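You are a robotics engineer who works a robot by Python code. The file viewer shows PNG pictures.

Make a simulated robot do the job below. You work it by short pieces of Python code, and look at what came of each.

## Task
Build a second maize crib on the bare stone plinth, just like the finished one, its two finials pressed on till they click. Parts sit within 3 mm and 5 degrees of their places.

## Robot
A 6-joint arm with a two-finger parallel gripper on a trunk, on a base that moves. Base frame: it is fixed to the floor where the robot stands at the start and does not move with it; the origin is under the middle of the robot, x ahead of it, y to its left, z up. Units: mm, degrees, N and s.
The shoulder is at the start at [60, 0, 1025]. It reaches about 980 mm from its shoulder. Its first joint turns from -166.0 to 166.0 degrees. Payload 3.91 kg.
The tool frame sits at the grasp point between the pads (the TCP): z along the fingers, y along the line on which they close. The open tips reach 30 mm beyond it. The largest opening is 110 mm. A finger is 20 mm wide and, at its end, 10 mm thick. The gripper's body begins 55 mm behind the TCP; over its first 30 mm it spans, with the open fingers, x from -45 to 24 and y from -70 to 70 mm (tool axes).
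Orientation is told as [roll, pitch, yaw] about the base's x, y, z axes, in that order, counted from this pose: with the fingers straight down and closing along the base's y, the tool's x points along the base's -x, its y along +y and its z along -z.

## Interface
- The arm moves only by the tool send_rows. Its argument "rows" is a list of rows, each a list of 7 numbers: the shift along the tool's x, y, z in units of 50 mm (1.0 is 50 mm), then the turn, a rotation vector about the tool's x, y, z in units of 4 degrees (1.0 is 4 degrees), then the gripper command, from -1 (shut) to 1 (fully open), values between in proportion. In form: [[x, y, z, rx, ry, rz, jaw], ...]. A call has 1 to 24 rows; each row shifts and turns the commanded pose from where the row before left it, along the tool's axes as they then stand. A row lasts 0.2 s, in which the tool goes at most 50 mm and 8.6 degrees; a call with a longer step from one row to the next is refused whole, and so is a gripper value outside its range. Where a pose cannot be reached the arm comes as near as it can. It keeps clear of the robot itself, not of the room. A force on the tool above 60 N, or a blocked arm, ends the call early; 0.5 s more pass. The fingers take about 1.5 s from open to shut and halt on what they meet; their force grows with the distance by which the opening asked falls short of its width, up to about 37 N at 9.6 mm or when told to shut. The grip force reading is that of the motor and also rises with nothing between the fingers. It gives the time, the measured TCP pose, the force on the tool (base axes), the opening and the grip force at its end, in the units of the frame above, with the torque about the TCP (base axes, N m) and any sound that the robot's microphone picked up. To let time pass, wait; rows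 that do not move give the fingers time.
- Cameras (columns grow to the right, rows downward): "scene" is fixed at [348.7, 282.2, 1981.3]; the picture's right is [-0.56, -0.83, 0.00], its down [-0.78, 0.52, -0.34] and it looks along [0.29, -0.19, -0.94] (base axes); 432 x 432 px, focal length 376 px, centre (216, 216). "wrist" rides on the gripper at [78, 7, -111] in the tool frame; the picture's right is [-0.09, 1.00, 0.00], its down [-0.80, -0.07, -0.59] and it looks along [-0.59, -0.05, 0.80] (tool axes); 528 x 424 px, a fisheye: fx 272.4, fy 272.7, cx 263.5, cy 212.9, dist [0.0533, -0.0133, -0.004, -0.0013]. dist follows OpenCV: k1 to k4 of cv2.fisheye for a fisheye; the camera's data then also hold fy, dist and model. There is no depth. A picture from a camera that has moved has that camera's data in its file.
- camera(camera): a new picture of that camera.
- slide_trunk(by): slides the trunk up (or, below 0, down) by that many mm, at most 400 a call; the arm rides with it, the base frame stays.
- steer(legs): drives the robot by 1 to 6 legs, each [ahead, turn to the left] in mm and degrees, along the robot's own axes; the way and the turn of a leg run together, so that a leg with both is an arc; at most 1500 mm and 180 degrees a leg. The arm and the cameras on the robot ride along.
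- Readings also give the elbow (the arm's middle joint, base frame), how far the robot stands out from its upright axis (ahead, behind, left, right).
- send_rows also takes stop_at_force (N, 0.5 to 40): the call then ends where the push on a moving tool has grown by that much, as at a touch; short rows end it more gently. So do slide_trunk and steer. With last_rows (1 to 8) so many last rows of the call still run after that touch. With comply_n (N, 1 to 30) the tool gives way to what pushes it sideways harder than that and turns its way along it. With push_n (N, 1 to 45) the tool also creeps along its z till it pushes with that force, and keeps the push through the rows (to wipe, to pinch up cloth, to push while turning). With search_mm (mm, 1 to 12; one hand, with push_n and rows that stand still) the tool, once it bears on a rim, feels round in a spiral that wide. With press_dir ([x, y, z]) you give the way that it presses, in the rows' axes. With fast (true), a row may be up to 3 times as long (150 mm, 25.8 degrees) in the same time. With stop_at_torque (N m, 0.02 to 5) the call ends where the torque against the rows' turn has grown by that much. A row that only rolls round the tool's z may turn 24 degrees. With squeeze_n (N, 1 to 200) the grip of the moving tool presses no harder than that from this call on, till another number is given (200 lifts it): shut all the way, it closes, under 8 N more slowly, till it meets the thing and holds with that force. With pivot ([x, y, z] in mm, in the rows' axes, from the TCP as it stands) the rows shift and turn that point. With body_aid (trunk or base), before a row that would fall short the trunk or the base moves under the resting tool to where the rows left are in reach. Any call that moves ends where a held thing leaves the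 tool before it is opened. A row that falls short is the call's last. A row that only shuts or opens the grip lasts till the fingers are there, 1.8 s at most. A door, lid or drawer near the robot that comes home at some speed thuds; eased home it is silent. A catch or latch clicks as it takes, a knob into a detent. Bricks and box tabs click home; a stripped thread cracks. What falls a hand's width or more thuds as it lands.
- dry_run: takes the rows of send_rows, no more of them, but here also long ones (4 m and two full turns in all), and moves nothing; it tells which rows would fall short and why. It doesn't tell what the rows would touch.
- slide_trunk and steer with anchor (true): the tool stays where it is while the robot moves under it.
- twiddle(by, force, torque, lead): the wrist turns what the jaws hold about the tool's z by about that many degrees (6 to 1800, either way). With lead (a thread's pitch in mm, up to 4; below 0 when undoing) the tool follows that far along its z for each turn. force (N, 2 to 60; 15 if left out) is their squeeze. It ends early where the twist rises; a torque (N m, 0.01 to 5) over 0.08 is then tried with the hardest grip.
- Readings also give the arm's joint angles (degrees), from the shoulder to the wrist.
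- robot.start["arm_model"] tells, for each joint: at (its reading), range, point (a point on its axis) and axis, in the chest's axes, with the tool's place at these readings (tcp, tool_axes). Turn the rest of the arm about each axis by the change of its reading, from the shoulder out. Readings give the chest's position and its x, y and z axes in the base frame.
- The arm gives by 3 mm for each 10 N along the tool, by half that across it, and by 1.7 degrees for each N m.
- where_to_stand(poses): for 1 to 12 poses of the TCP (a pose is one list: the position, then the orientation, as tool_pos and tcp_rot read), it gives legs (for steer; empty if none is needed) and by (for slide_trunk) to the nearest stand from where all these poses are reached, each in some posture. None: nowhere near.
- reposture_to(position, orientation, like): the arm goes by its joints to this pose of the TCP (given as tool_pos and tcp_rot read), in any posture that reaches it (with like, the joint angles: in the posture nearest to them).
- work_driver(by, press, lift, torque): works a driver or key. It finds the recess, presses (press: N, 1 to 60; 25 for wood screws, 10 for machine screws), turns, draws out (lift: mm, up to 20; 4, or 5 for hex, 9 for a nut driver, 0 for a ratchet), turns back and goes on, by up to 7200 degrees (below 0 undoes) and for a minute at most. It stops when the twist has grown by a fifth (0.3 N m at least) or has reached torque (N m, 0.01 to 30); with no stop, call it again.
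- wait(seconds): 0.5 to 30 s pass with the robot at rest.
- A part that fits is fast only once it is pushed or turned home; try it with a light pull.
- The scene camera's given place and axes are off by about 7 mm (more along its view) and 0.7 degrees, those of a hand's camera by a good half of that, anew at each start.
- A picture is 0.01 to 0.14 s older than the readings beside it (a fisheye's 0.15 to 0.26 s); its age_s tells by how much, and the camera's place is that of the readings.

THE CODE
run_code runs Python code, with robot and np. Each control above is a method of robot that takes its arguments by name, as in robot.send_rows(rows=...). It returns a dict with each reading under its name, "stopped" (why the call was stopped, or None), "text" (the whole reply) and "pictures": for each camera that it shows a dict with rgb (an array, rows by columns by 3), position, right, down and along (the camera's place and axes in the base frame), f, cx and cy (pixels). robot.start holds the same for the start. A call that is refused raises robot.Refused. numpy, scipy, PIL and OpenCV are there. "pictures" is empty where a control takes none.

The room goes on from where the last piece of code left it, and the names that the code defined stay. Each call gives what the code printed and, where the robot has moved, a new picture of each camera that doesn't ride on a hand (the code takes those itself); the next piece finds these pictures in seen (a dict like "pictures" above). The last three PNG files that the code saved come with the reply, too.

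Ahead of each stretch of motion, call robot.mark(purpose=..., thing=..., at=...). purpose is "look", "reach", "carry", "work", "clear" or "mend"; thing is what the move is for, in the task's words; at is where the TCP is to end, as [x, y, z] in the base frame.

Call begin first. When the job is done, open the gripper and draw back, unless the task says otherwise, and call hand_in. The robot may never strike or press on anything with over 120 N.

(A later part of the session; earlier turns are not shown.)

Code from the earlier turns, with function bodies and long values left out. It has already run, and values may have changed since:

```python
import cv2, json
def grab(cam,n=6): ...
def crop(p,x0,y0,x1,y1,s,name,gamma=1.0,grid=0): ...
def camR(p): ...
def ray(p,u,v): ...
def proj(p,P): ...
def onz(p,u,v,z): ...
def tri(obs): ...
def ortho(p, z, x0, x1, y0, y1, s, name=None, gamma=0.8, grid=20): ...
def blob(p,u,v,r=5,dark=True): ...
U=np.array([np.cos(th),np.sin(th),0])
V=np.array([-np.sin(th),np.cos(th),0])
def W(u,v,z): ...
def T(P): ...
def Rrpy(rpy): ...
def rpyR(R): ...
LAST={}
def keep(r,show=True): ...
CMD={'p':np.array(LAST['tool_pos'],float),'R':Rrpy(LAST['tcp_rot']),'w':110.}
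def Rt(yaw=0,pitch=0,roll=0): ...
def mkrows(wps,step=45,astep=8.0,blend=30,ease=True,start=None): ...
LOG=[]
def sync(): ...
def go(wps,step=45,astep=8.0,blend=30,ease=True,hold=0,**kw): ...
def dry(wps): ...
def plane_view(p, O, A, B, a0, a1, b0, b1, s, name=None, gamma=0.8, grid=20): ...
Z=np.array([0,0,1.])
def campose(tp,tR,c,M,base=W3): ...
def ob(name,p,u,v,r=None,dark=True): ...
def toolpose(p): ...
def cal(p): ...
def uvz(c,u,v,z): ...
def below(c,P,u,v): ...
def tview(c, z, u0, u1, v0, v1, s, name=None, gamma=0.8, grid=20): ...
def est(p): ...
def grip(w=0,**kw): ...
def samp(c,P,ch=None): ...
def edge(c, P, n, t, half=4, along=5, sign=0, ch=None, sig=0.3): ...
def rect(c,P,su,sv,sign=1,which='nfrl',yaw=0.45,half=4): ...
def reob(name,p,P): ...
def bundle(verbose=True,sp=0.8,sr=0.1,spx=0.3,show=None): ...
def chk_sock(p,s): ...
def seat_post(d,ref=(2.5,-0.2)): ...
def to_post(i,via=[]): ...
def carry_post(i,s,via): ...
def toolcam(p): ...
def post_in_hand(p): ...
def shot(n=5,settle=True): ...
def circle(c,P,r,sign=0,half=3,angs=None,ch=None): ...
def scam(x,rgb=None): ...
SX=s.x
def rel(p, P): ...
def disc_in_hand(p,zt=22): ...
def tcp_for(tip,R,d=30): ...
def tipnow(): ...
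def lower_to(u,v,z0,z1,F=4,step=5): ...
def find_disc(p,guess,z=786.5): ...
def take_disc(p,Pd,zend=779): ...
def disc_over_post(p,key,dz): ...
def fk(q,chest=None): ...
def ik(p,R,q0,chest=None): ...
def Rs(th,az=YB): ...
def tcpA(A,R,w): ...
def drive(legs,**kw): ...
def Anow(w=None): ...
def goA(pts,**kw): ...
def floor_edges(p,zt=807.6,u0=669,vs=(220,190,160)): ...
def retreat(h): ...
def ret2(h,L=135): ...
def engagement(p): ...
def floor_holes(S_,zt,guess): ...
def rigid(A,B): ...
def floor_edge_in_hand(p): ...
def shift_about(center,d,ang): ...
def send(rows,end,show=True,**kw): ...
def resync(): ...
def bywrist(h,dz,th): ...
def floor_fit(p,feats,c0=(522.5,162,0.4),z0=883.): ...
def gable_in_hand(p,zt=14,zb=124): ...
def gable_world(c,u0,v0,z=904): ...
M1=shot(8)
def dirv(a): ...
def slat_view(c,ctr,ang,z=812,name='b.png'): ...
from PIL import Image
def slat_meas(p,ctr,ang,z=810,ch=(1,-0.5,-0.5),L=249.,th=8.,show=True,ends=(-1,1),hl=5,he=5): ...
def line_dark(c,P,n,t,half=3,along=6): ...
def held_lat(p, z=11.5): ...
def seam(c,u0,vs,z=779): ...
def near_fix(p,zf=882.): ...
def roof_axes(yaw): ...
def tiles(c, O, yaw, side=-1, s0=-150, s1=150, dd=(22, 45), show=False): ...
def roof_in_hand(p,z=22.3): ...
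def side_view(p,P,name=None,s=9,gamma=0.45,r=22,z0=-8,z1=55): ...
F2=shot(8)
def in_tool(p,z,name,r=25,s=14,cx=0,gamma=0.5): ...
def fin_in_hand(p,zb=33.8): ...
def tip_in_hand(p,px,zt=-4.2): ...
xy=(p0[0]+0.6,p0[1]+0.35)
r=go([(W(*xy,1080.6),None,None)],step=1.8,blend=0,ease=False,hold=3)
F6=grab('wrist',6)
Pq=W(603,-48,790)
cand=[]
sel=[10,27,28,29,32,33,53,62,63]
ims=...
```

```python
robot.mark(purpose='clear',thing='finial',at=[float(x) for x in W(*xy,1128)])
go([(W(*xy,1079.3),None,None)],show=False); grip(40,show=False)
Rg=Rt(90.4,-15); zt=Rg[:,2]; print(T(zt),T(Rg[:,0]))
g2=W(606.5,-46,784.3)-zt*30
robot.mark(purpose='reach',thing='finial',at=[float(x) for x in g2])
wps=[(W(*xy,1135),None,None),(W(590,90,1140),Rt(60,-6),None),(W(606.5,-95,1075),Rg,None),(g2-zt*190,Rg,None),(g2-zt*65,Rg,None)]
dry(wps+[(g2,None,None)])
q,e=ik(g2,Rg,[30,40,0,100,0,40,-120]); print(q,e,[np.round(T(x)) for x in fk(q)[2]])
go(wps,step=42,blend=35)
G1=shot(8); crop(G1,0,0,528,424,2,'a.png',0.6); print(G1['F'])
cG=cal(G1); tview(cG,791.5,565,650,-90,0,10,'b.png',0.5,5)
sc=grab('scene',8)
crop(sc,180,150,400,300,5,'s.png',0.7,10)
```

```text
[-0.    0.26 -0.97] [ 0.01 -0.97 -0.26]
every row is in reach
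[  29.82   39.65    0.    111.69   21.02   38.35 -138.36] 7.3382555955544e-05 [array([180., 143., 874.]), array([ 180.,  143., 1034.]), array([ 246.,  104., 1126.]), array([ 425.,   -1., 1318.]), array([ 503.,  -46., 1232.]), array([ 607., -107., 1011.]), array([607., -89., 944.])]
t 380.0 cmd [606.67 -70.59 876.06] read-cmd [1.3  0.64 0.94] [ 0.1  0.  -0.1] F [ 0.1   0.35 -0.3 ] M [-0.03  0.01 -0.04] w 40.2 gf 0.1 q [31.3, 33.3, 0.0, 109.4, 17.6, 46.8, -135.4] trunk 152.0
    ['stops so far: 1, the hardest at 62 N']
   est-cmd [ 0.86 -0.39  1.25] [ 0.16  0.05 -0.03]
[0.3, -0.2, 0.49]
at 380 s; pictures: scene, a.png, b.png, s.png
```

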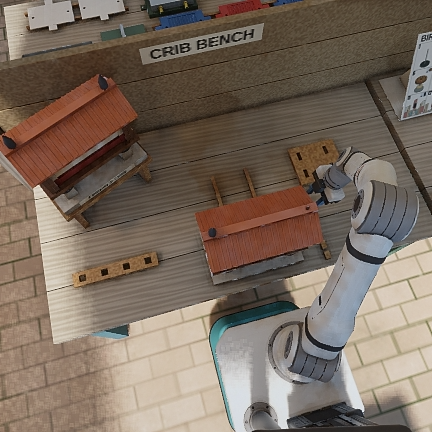

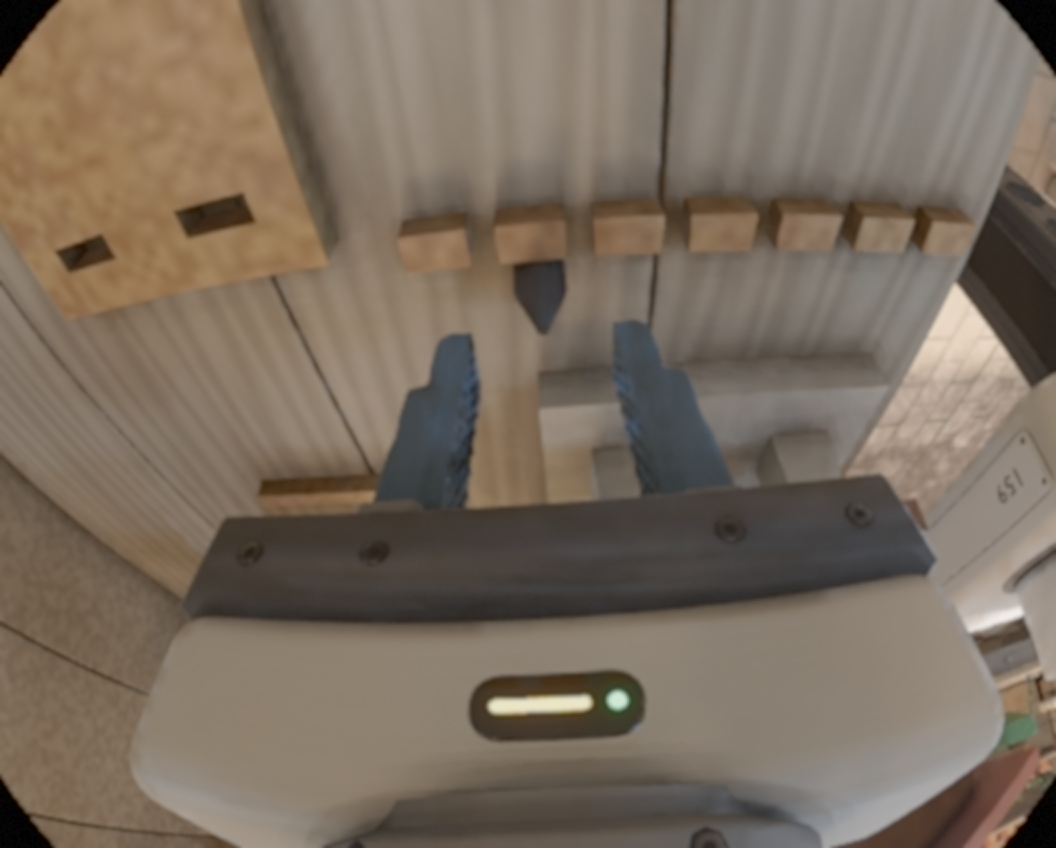

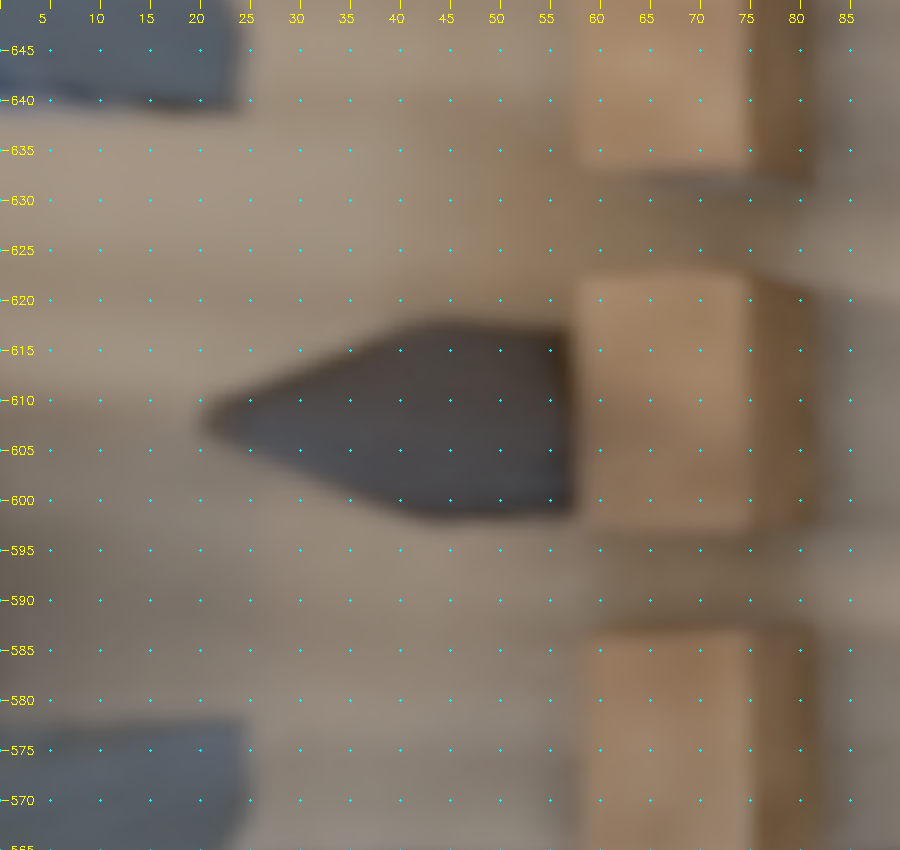

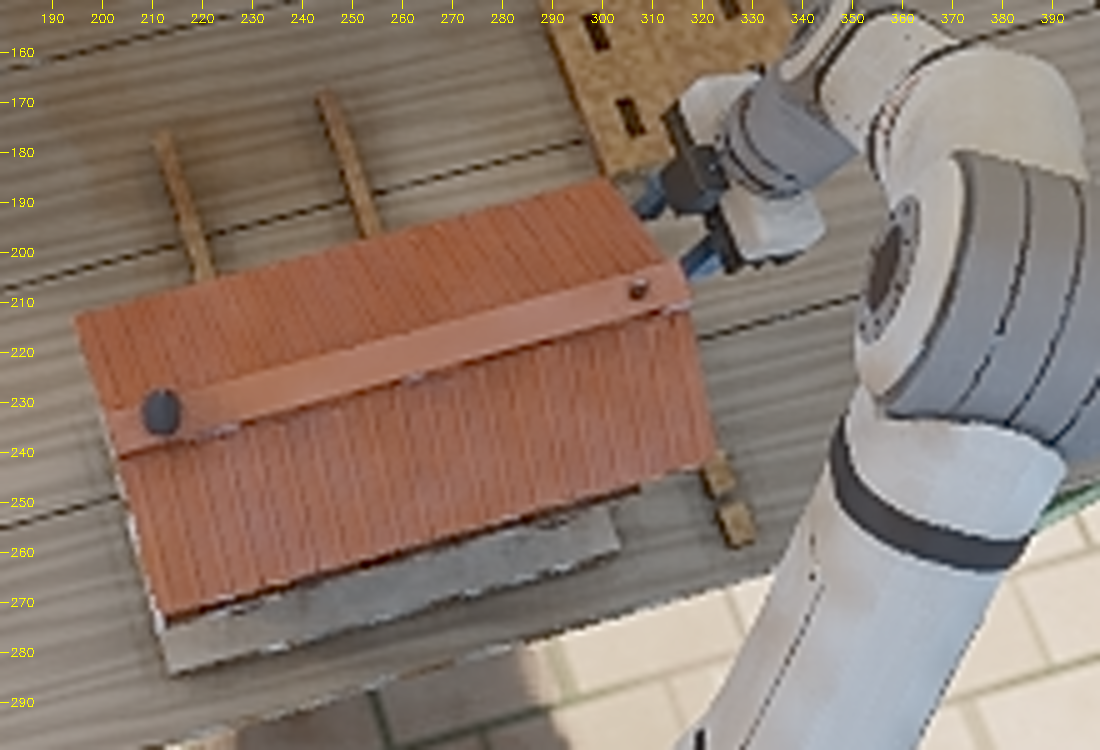

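```python
for zt_ in (-4,-5,-6,-7): print(zt_,tip_in_hand(F2,(274.3,214.3),zt_))
print(T(cG['position']),T(cG['tp']))
crop(G1,245,115,300,175,14,'a.png',0.45,10)
print('rack',[round(-58+edge(cG,W(u,-58,791.5),V,U,3,5,0),2) for u in (575,608,643)],[round(-75-edge(cG,W(u,-75,791.5),-V,U,3,5,0),2) for u in (575,608,643)])
print('drum',[(round(617+edge(cG,W(617.5,v,791.5),U,V,3,2,1),2)+0.5,round(598-edge(cG,W(598,v,791.5),-U,V,3,2,1),2)) for v in (-46,-52)])
```

```text
-4 [-2.09  0.14 -4.  ]
-5 [-1.34  0.16 -5.  ]
-6 [-0.59  0.18 -6.  ]
-7 [ 0.15  0.19 -7.  ]
[ 606.18 -175.91  964.66] [607.53 -70.97 877.31]
rack [np.float64(-58.62), np.float64(-57.94), np.float64(-58.01)] [np.float64(-75.07), np.float64(-74.74), np.float64(-74.47)]
drum [(np.float64(618.36), np.float64(597.58)), (np.float64(617.78), np.float64(597.74))]
at 380 s; pictures: a.png
```

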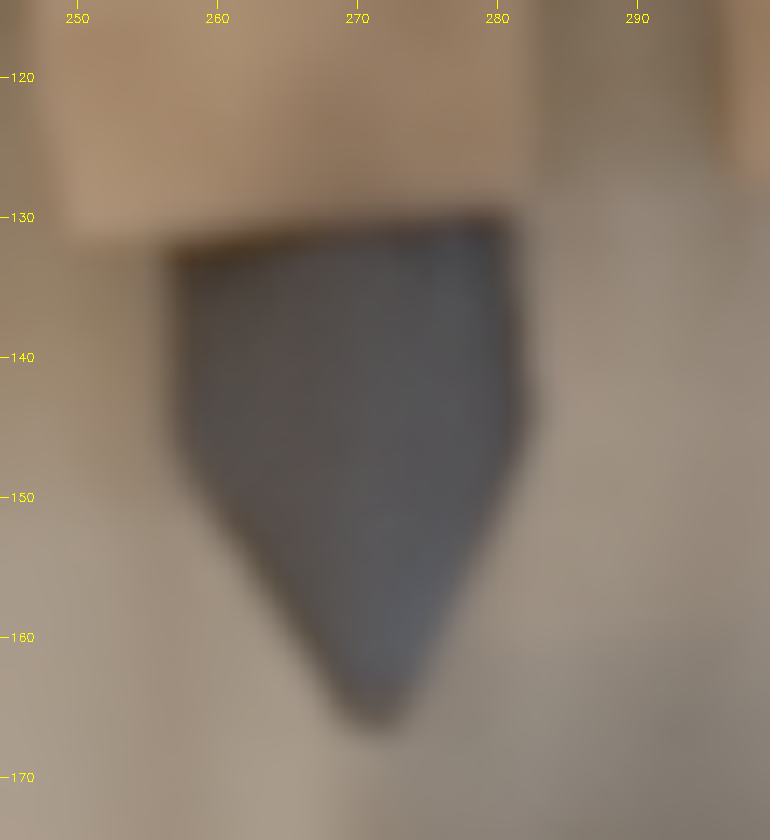

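```python
g2=W(606.85,-43.7,784.4)-zt*30
go([(g2-zt*32,None,38)],step=25,show=False)
go([(g2,None,None)],step=5,ease=False,stop_at_force=5)
G2=shot(8); crop(G2,184,90,364,260,6,'a.png',0.5,10); print(G2['F'])
c2=cal(G2); print(T(c2['tp']),T(c2['position']))
tview(c2,820.5,590,625,-70,-30,16,'b.png',0.5,5);
```

```text
t 383.4 cmd [606.9  -51.46 813.38] read-cmd [ 1.62 -0.43 -0.38] [ 0.1  0.  -0.1] F [-0.04 -0.54  0.4 ] M [ 0.03 -0.04 -0.03] w 37.8 gf 0.0 q [29.4, 39.7, 0.0, 111.4, 21.0, 38.7, -137.9] trunk 152.0
    ['stops so far: 1, the hardest at 62 N']
   est-cmd [ 0.82 -1.04  0.65] [ 0.12 -0.01 -0.03]
[0.09, -0.07, -0.19]
[607.72 -52.51 814.03] [ 606.27 -157.38  901.45]
at 384 s; pictures: scene, a.png, b.png
```

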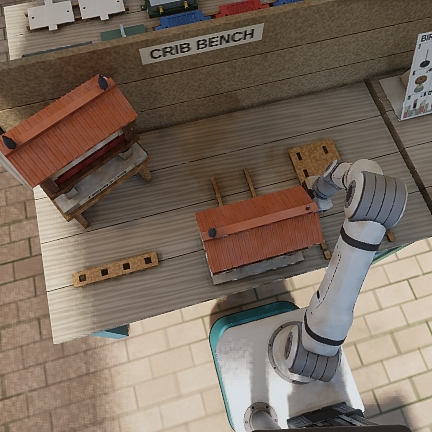

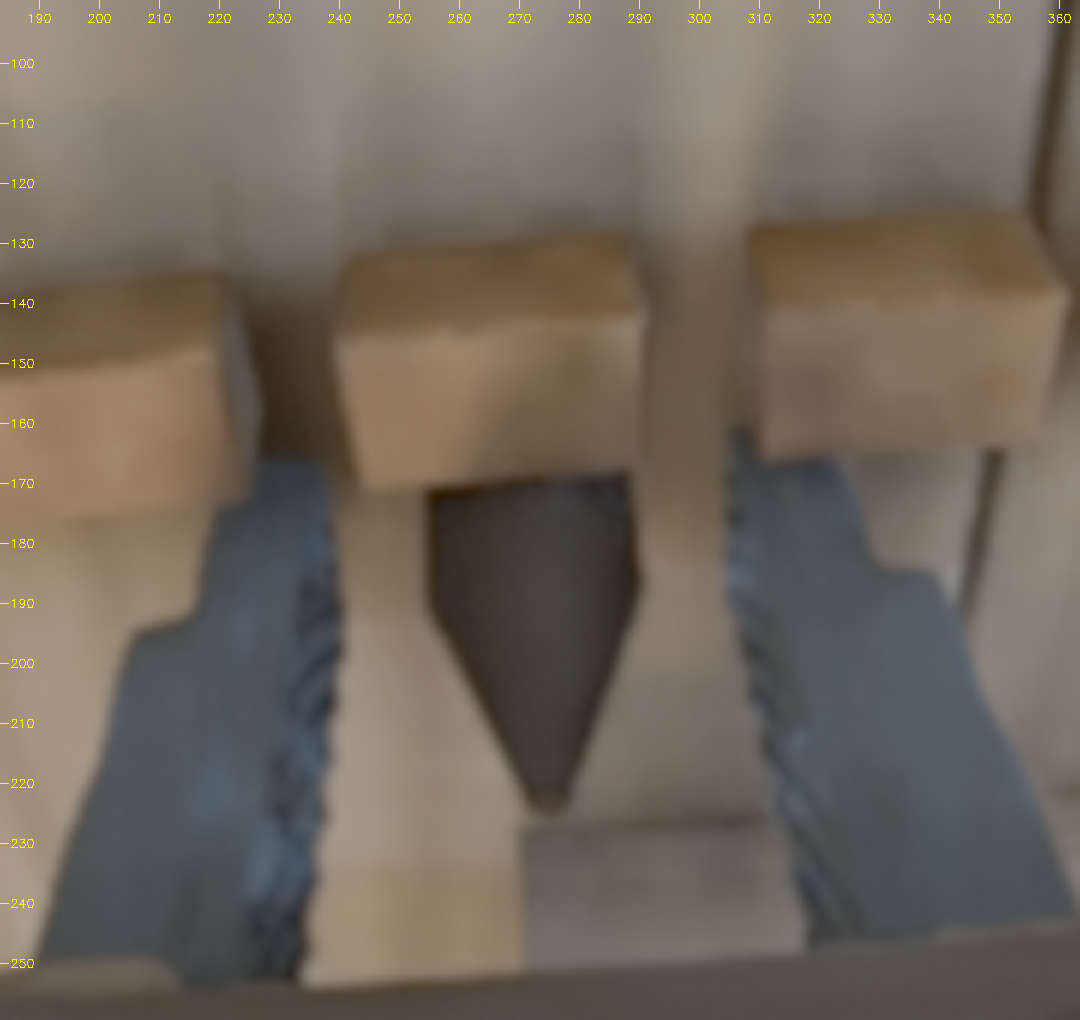

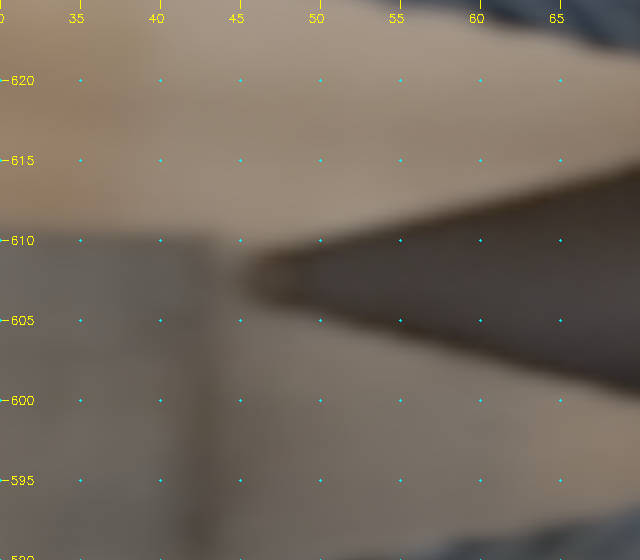

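```python
grip(0)
robot.mark(purpose='carry',thing='finial',at=[float(x) for x in W(523.3,26.8,1080)])
p1=CMD['p']+Z*20+V*1.5
go([(CMD['p']+Z*4+V*1.5,None,None),(p1,None,None)],step=10,ease=False,blend=0,show=False)
hov=W(523.3,26.8,1122)
wps=[(p1-zt*170,None,None),(W(570,-70,1128),None,None),(W(523.3,15,1135),None,None),(hov,None,None)]
dry(wps+[(W(523.3,26.8,1072),None,None)])
go(wps,step=42,blend=35)
G3=shot(8); print(G3['F'])
c3=cal(G3); print(T(c3['tp']),T(c3['position']))
tview(c3,1044,500,545,5,60,16,'b.png',0.6,5)
ims=[]
for p in (G2,G3):
    crop(p,224,110,324,240,7,'a.png',0.5,10); ims.append(np.array(Image.open('a.png')))
Image.fromarray(np.hstack(ims)).save('a.png')
crop(G3,0,0,528,424,2,'s.png',0.6)
```

```text
t 384.7 cmd [606.9  -51.46 813.38] read-cmd [ 1.43 -0.49 -0.58] [ 0.1  0.  -0.1] F [ 0.63 -0.   -0.3 ] M [-0.02  0.   -0.02] w 20.1 gf 37.4 q [29.4, 39.7, 0.0, 111.4, 21.0, 38.7, -138.0] trunk 152.0
    ['mean force: [0.09, 0.16, -0.01]', 'stops so far: 1, the hardest at 62 N']
every row is in reach
t 388.7 cmd [ 523.3   26.8 1122. ] read-cmd [ 1.32  0.24 -0.2 ] [ 0.1  0.  -0.1] F [ 0.09 -0.29 -0.9 ] M [ 0.02 -0.03 -0.03] w 20.1 gf 37.0 q [25.5, -1.0, 0.0, 114.6, 14.0, 73.9, -121.2] trunk 152.0
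    ['stops so far: 1, the hardest at 62 N']
   est-cmd [ 0.94 -0.6   0.37] [ 0.11  0.03 -0.04]
[0.16, 0.0, 0.16]
[ 524.24   26.2  1122.37] [ 522.84  -78.66 1209.81]
at 389 s; pictures: scene, b.png, a.png, s.png
```

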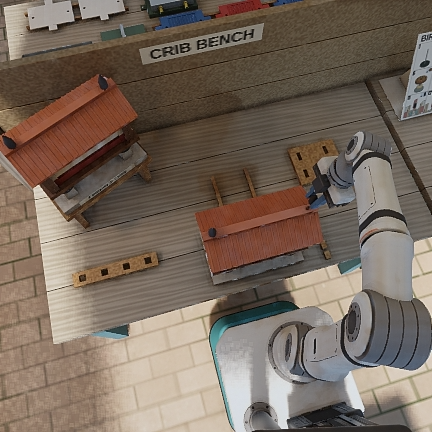

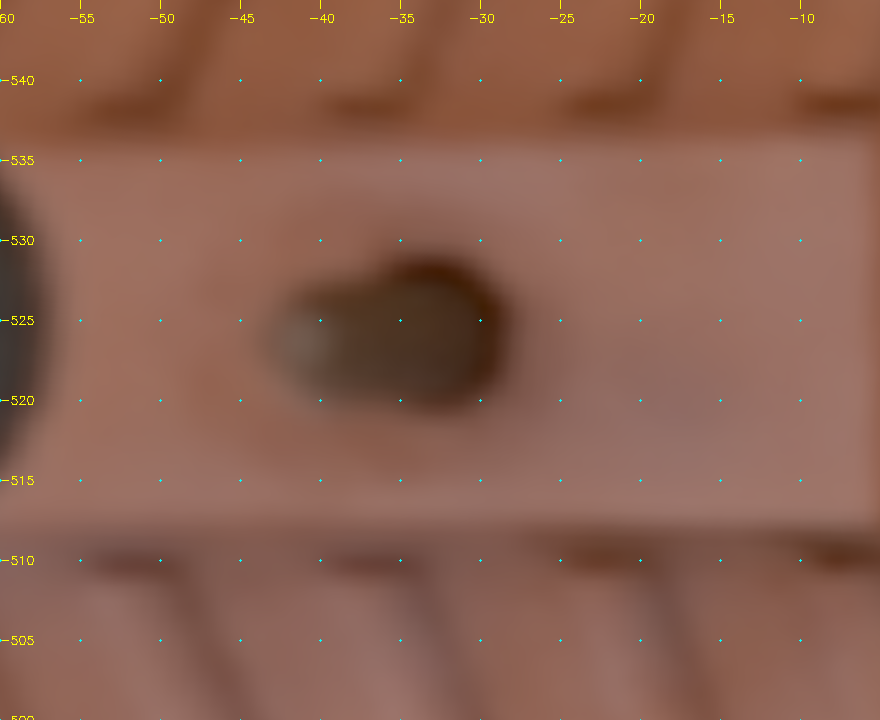

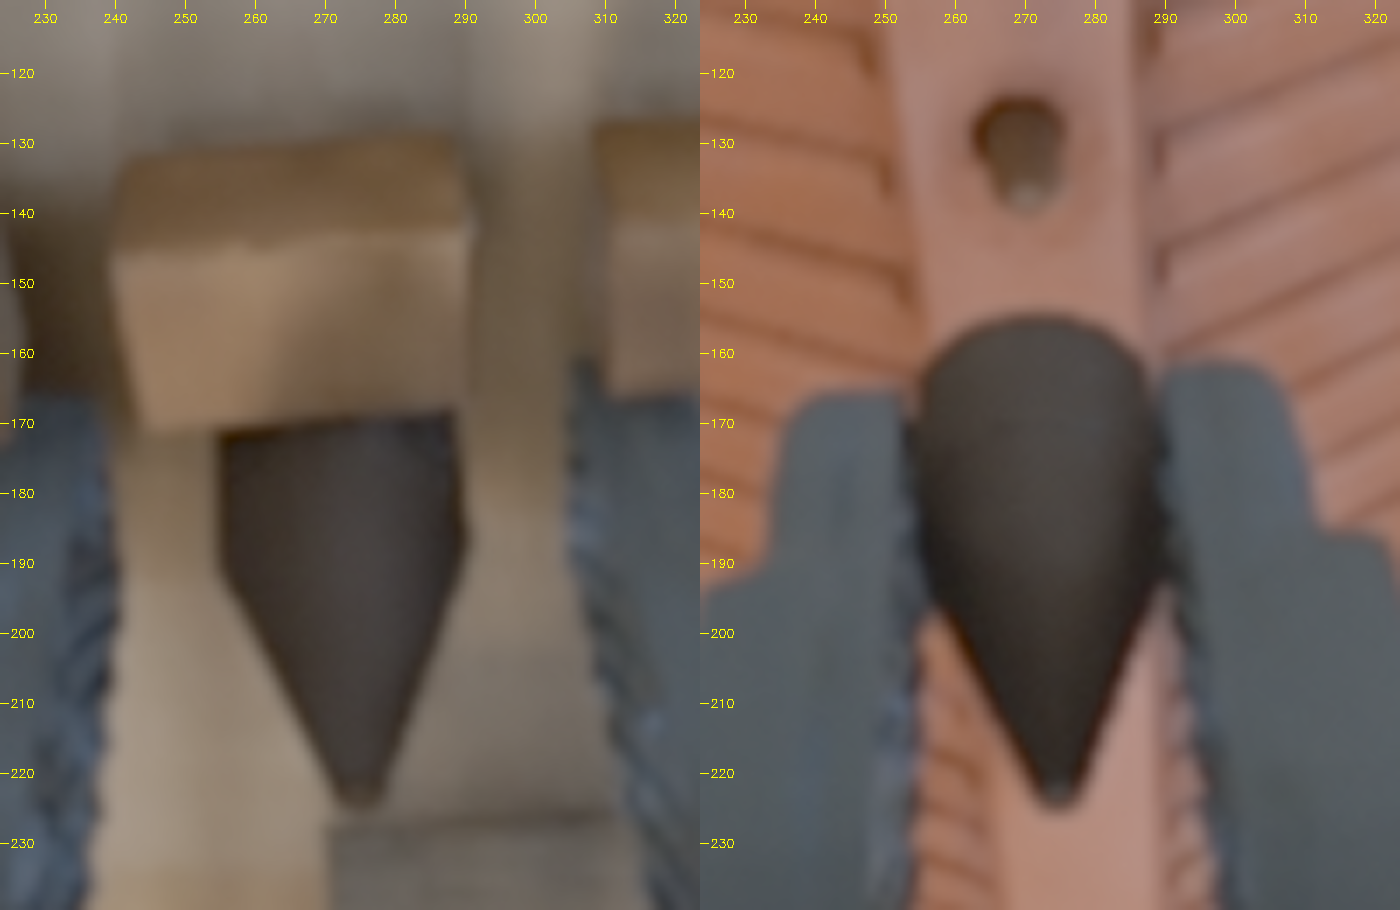

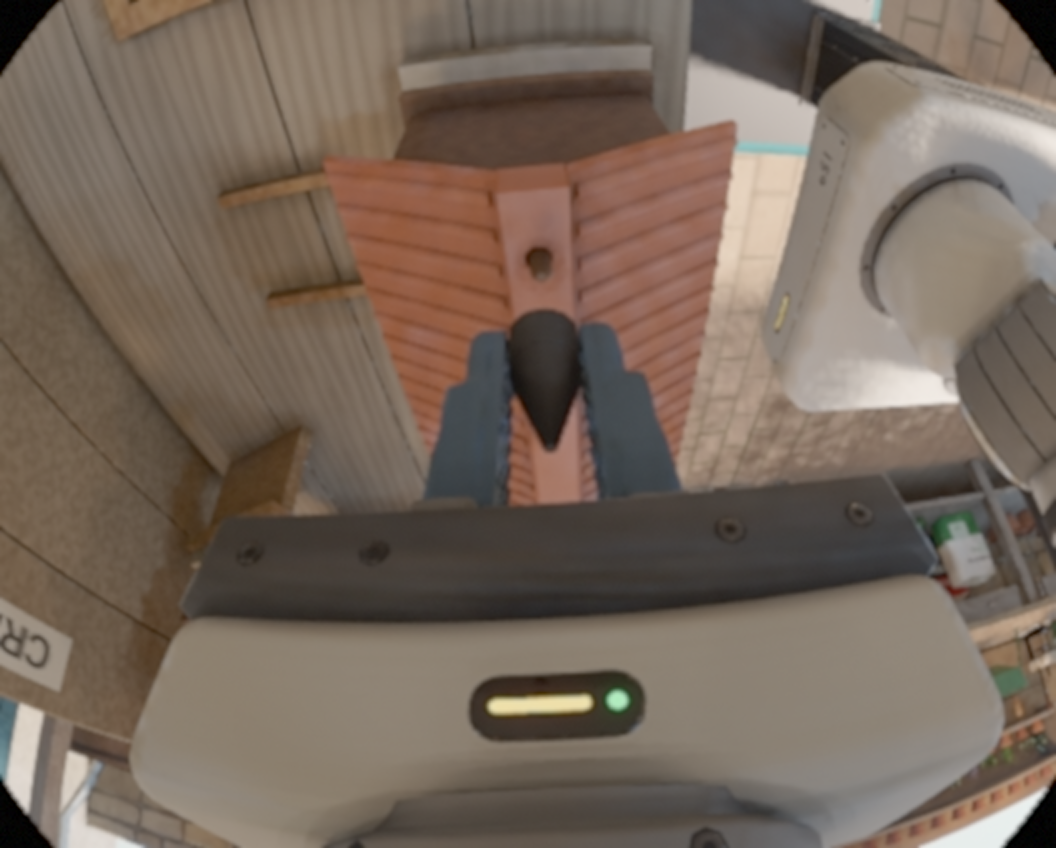

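```python
xy=(522.9,27.9)
robot.mark(purpose='work',thing='finial',at=[float(x) for x in W(*xy,1080)])
r=go([(W(*xy,1114),None,None),(W(*xy,1075),None,None)],step=4,blend=0,ease=False,stop_at_force=6)
G4=shot(8); c4=cal(G4); print(G4['F'],T(LAST['moment']),T(c4['tp']))
ims=[]
for p in (G3,G4):
    crop(p,224,110,324,240,7,'a.png',0.5,10); ims.append(np.array(Image.open('a.png')))
Image.fromarray(np.hstack(ims)).save('a.png')
```

```text
t 392.3 cmd [ 522.9   27.9 1078.7] read-cmd [1.23 0.98 0.  ] [ 0.2  0.  -0.1] F [0.29 1.04 0.6 ] M [ 0.08 -0.03  0.01] w 20.1 gf 37.0 q [25.4, 1.1, 0.0, 119.4, 14.7, 67.2, -122.9] trunk 152.0
    ['heard: snap', 'stops so far: 1, the hardest at 62 N', "stopped in row 12: the force on the tool changed by as much as was asked; the commanded pose now lies on the row's line, as far along as the tool got"]
   est-cmd [ 0.22  0.75 -0.05] [ 0.2   0.06 -0.03]
[-0.13, 0.63, 0.12] [0.02 0.02 0.01] [ 523.12   28.65 1078.65]
at 393 s; pictures: scene, a.png
```

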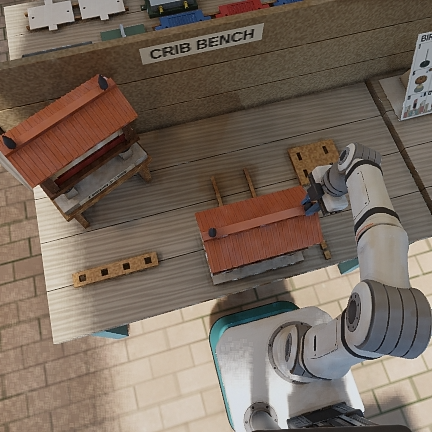

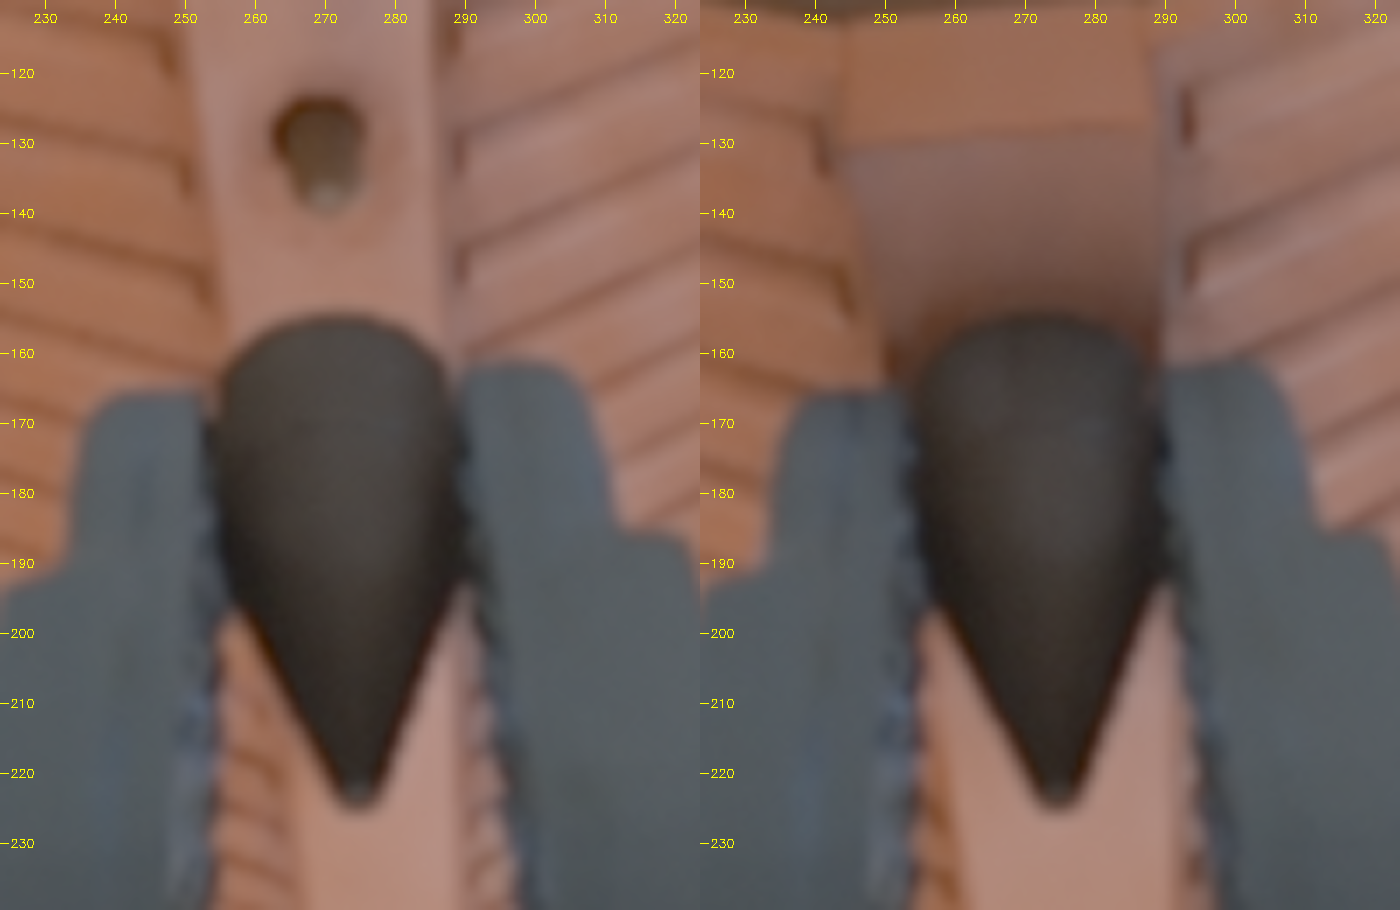

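```python
r=go([(W(*xy,1075.2),None,None)],step=2,blend=0,ease=False,hold=2)
print('press',r['tool_pos'][2],r.get('mean force'))
r=go([(W(*xy,1080.0),None,None)],step=1.7,blend=0,ease=False,hold=3)
print('pull',r['tool_pos'][2],r.get('mean force'))
G5=grab('wrist',6)
crop(G5,204,110,344,240,7,'a.png',0.5,10)
```

```text
t 393.7 cmd [ 522.9   27.9 1075.2] read-cmd [1.35 0.6  3.5 ] [0.3  0.1  0.03] F [-2.27  0.84  9.  ] M [0.08 0.07 0.01] w 20.1 gf 36.8 q [25.4, 1.3, 0.0, 119.2, 14.8, 67.2, -123.0] trunk 152.0
    ['mean force: [-1.89, 2.03, 8.31]', 'stops so far: 1, the hardest at 62 N']
press 1078.7 [-1.89, 2.03, 8.31]
t 395.0 cmd [ 522.9   27.9 1080. ] read-cmd [ 1.32  0.69 -1.3 ] [0.2 0.  0. ] F [-0.74  1.97 -2.5 ] M [ 0.03  0.01 -0.01] w 20.1 gf 37.1 q [25.4, 1.2, 0.0, 119.3, 14.7, 67.2, -123.0] trunk 152.0
    ['mean force: [-0.34, 1.33, -2.57]', 'stops so far: 1, the hardest at 62 N']
pull 1078.7 [-0.34, 1.33, -2.57]
at 395 s; pictures: scene, a.png
```

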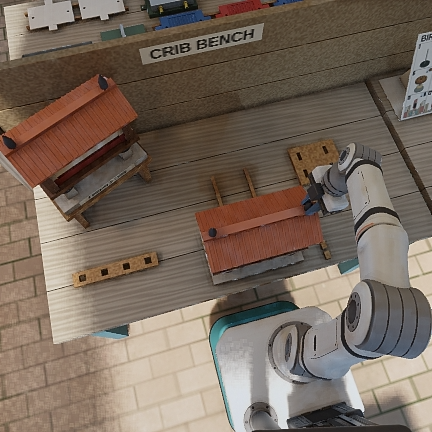

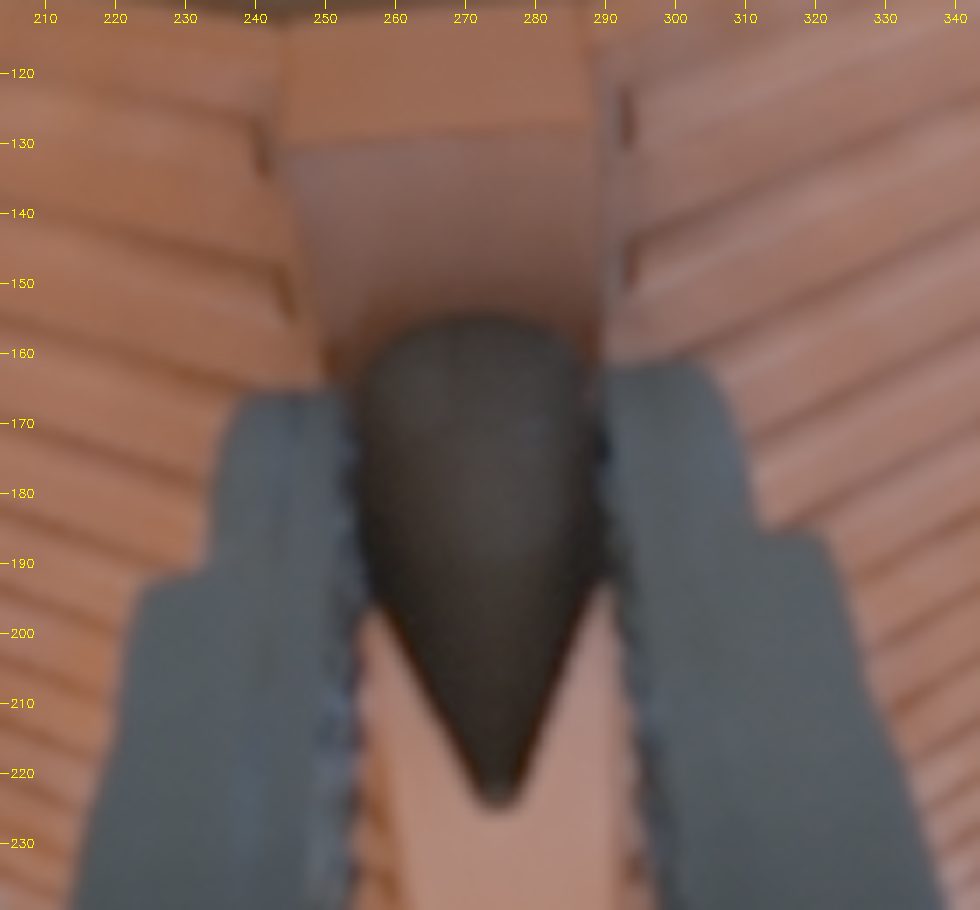

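```python
end=W(540,-150,1190)
robot.mark(purpose='clear',thing='finial',at=[float(x) for x in end])
grip(44,show=False)
wps=[(CMD['p']-zt*70,None,None),(end,None,80)]
dry(wps)
go(wps,step=42,blend=30)
H1=shot(8); crop(H1,0,0,528,424,2,'a.png',0.6)
sc=grab('scene',12); cs=scam(SX,sc['rgb'])
crop(sc,0,0,432,432,2.6,'b.png',0.8)
crop(sc,180,170,340,300,7,'s.png',0.7,10)
```

```text
every row is in reach
t 397.7 cmd [ 540. -150. 1190.] read-cmd [ 0.66 -0.81  0.8 ] [ 0.2  -0.1  -0.03] F [-0.22  0.35 -0.7 ] M [-0.02 -0.02 -0.03] w 80.2 gf 0.1 q [43.3, 13.5, 0.0, 86.1, 10.9, 91.1, -135.0] trunk 152.0
    ['stops so far: 1, the hardest at 62 N']
   est-cmd [ 0.55 -0.77  0.93] [ 0.23 -0.11 -0.03]
at 398 s; pictures: scene, a.png, b.png, s.png
```

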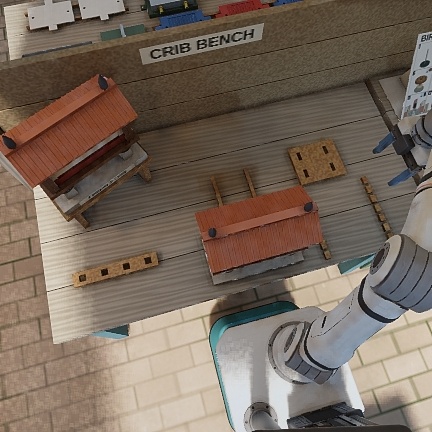

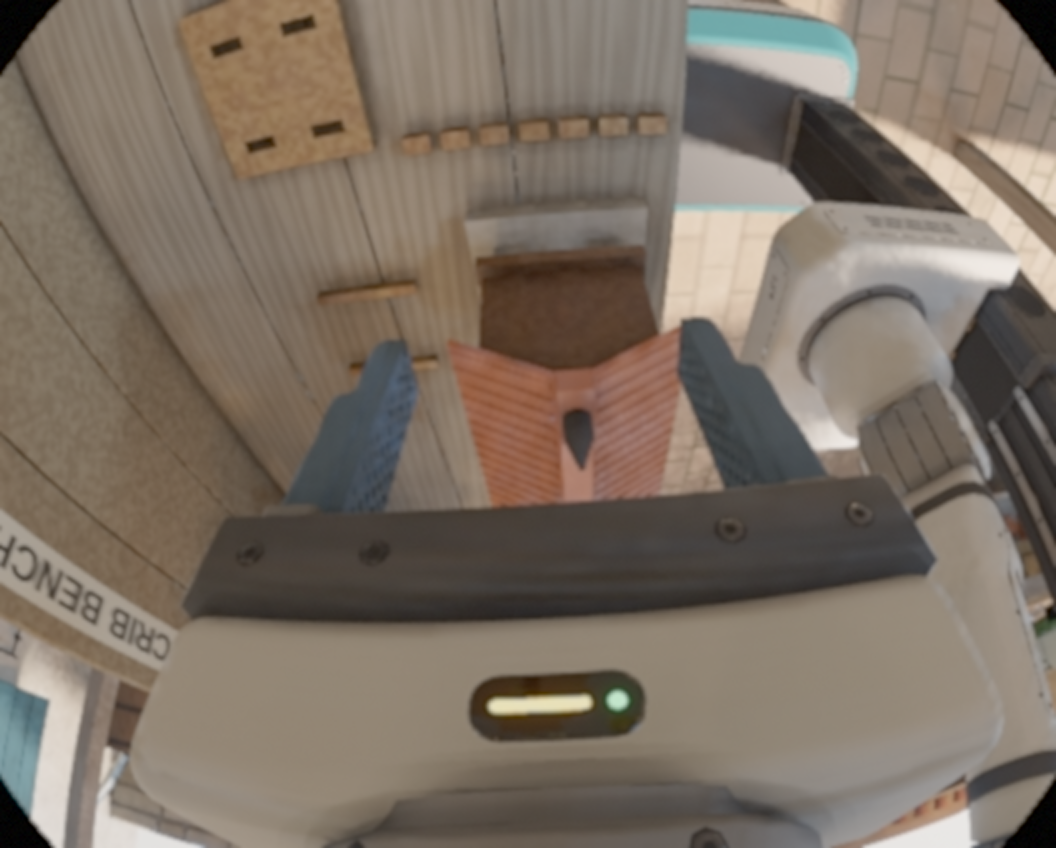

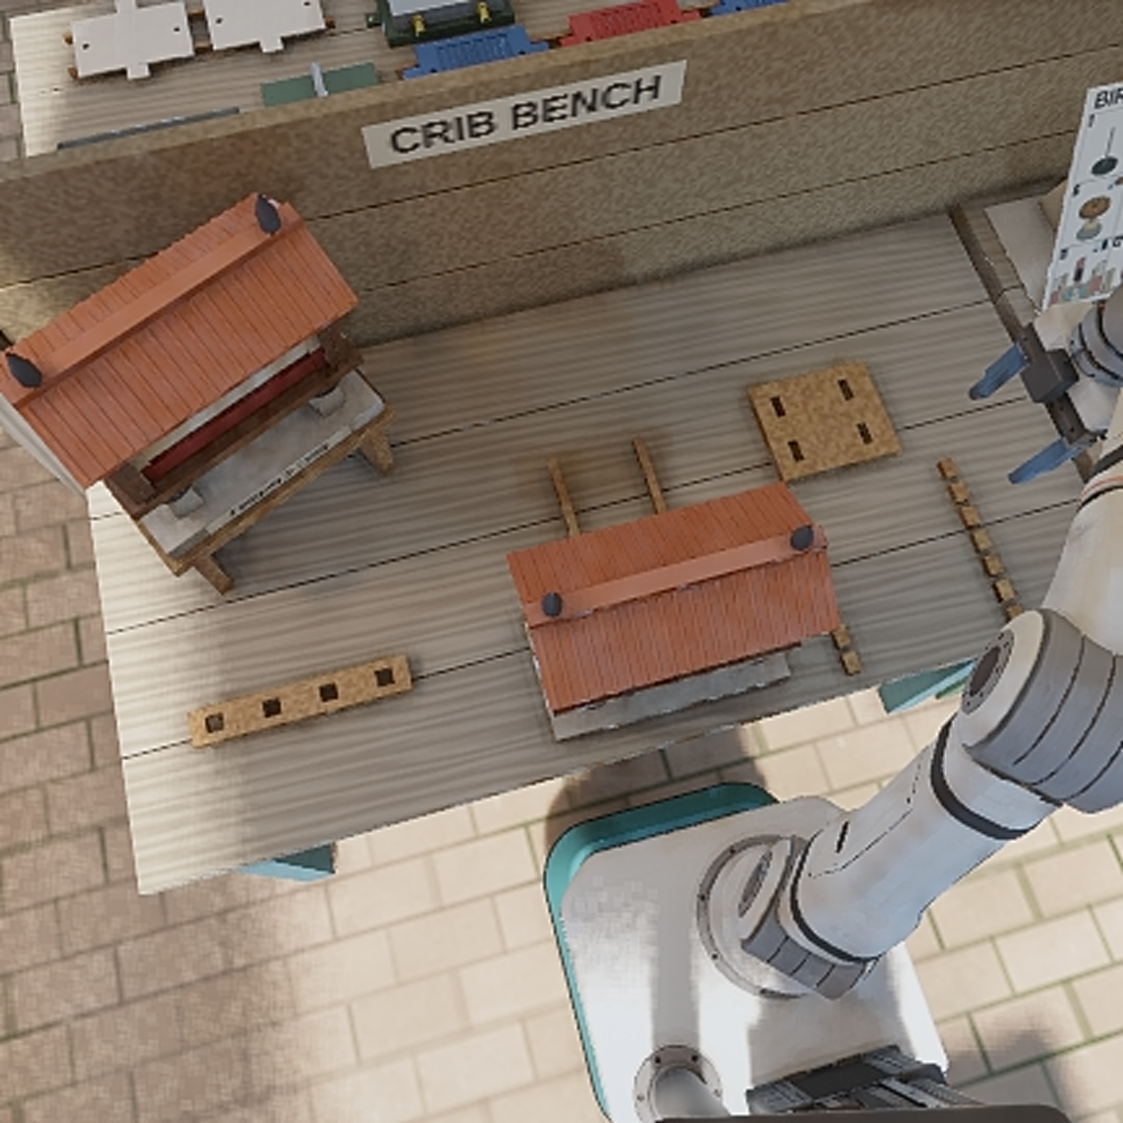

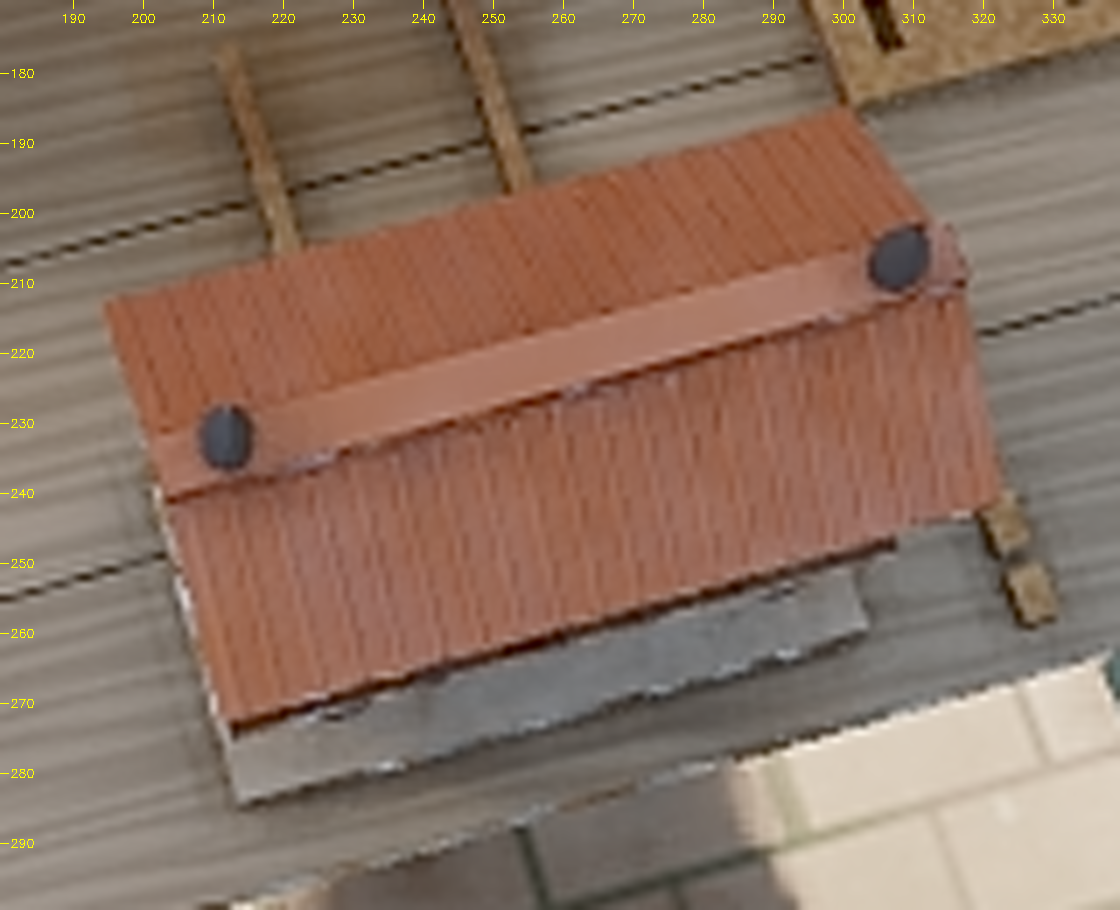

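```python
s0={'rgb':robot.start['pictures']['scene']['rgb'].astype(np.float32)}
ims=[]
for p in (s0,sc):
    crop(p,0,60,432,350,2.4,'a.png',0.8); ims.append(np.array(Image.open('a.png')))
Image.fromarray(np.vstack(ims)).save('a.png')
cH=cal(H1)
for nm,h,s in (('far eave corner',(224,170.5),(300.5,184.5)),('ridge end far',(276,185.5),(314,202.5))):
    P,res=tri([(cH,*h),(cs,*s)]); print(nm,T(P),res)
print('eave corners',[np.round(uvz(cs,*px,990.5),1) for px in ((194.3,212.8),(300.5,184.5),(323,241.3),(212,273))])
print('plinth right corners',[np.round(uvz(cH,*px,799),1) for px in ((233,109.5),(323.5,102))])
print('floor right corners',[np.round(uvz(cH,*px,882),1) for px in ((238.5,133),(322.5,127))])
print('roof right eaves',[np.round(uvz(cH,*px,990.5),1) for px in ((224,170.5),)])
plane_view(cH,W(0,31,0),-U,Z,-560,-490,1030,1100,10,'b.png',0.6,10);
```

```text
far eave corner [611.86   2.8  991.79] [[-1.0, 0.4], [0.2, 0.5]]
ridge end far [ 538.15   -0.17 1031.23] [[-0.1, 0.0], [0.0, 0.0]]
eave corners [array([609. , 321.6, 990.5]), array([614. ,   2.3, 990.5]), array([436.1,   0.1, 990.5]), array([431.1, 318.1, 990.5])]
plinth right corners [array([611.3,  14.9, 799. ]), array([432.7,  11.6, 799. ])]
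floor right corners [array([596.4,  15.8, 882. ]), array([449.9,  14.9, 882. ])]
roof right eaves [array([610.6,   3.4, 990.5])]
at 398 s; pictures: a.png, b.png
```

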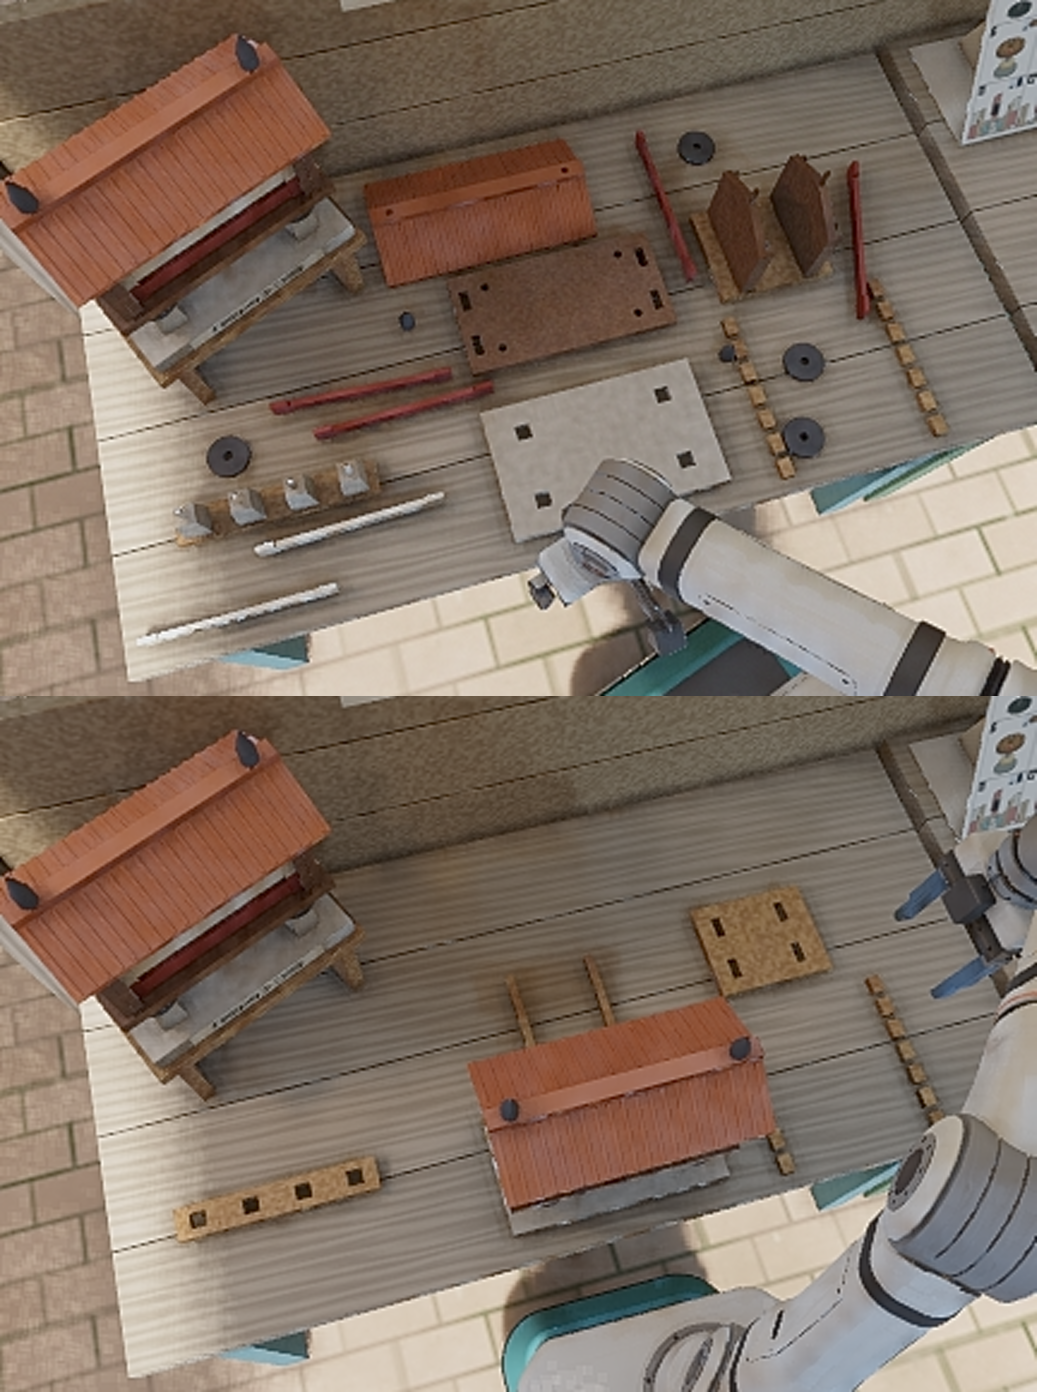

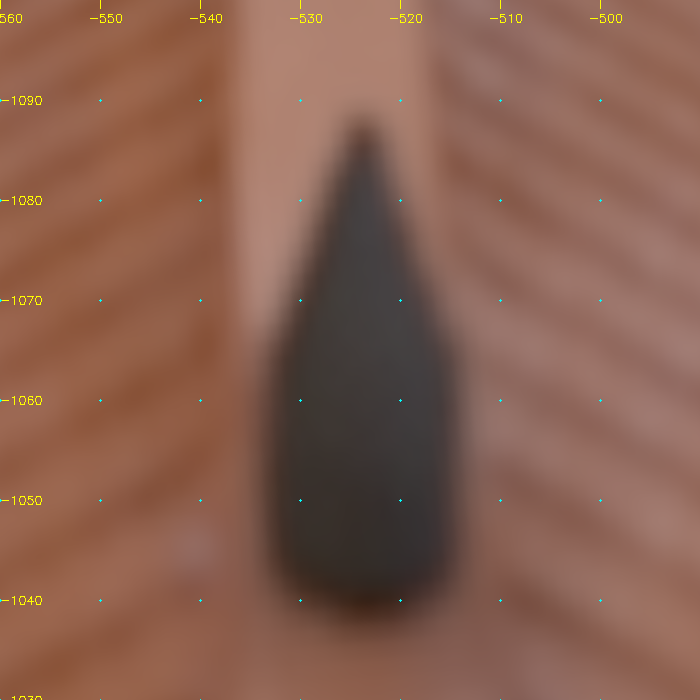

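Request:
hand_in()

```text
Handed in.
```

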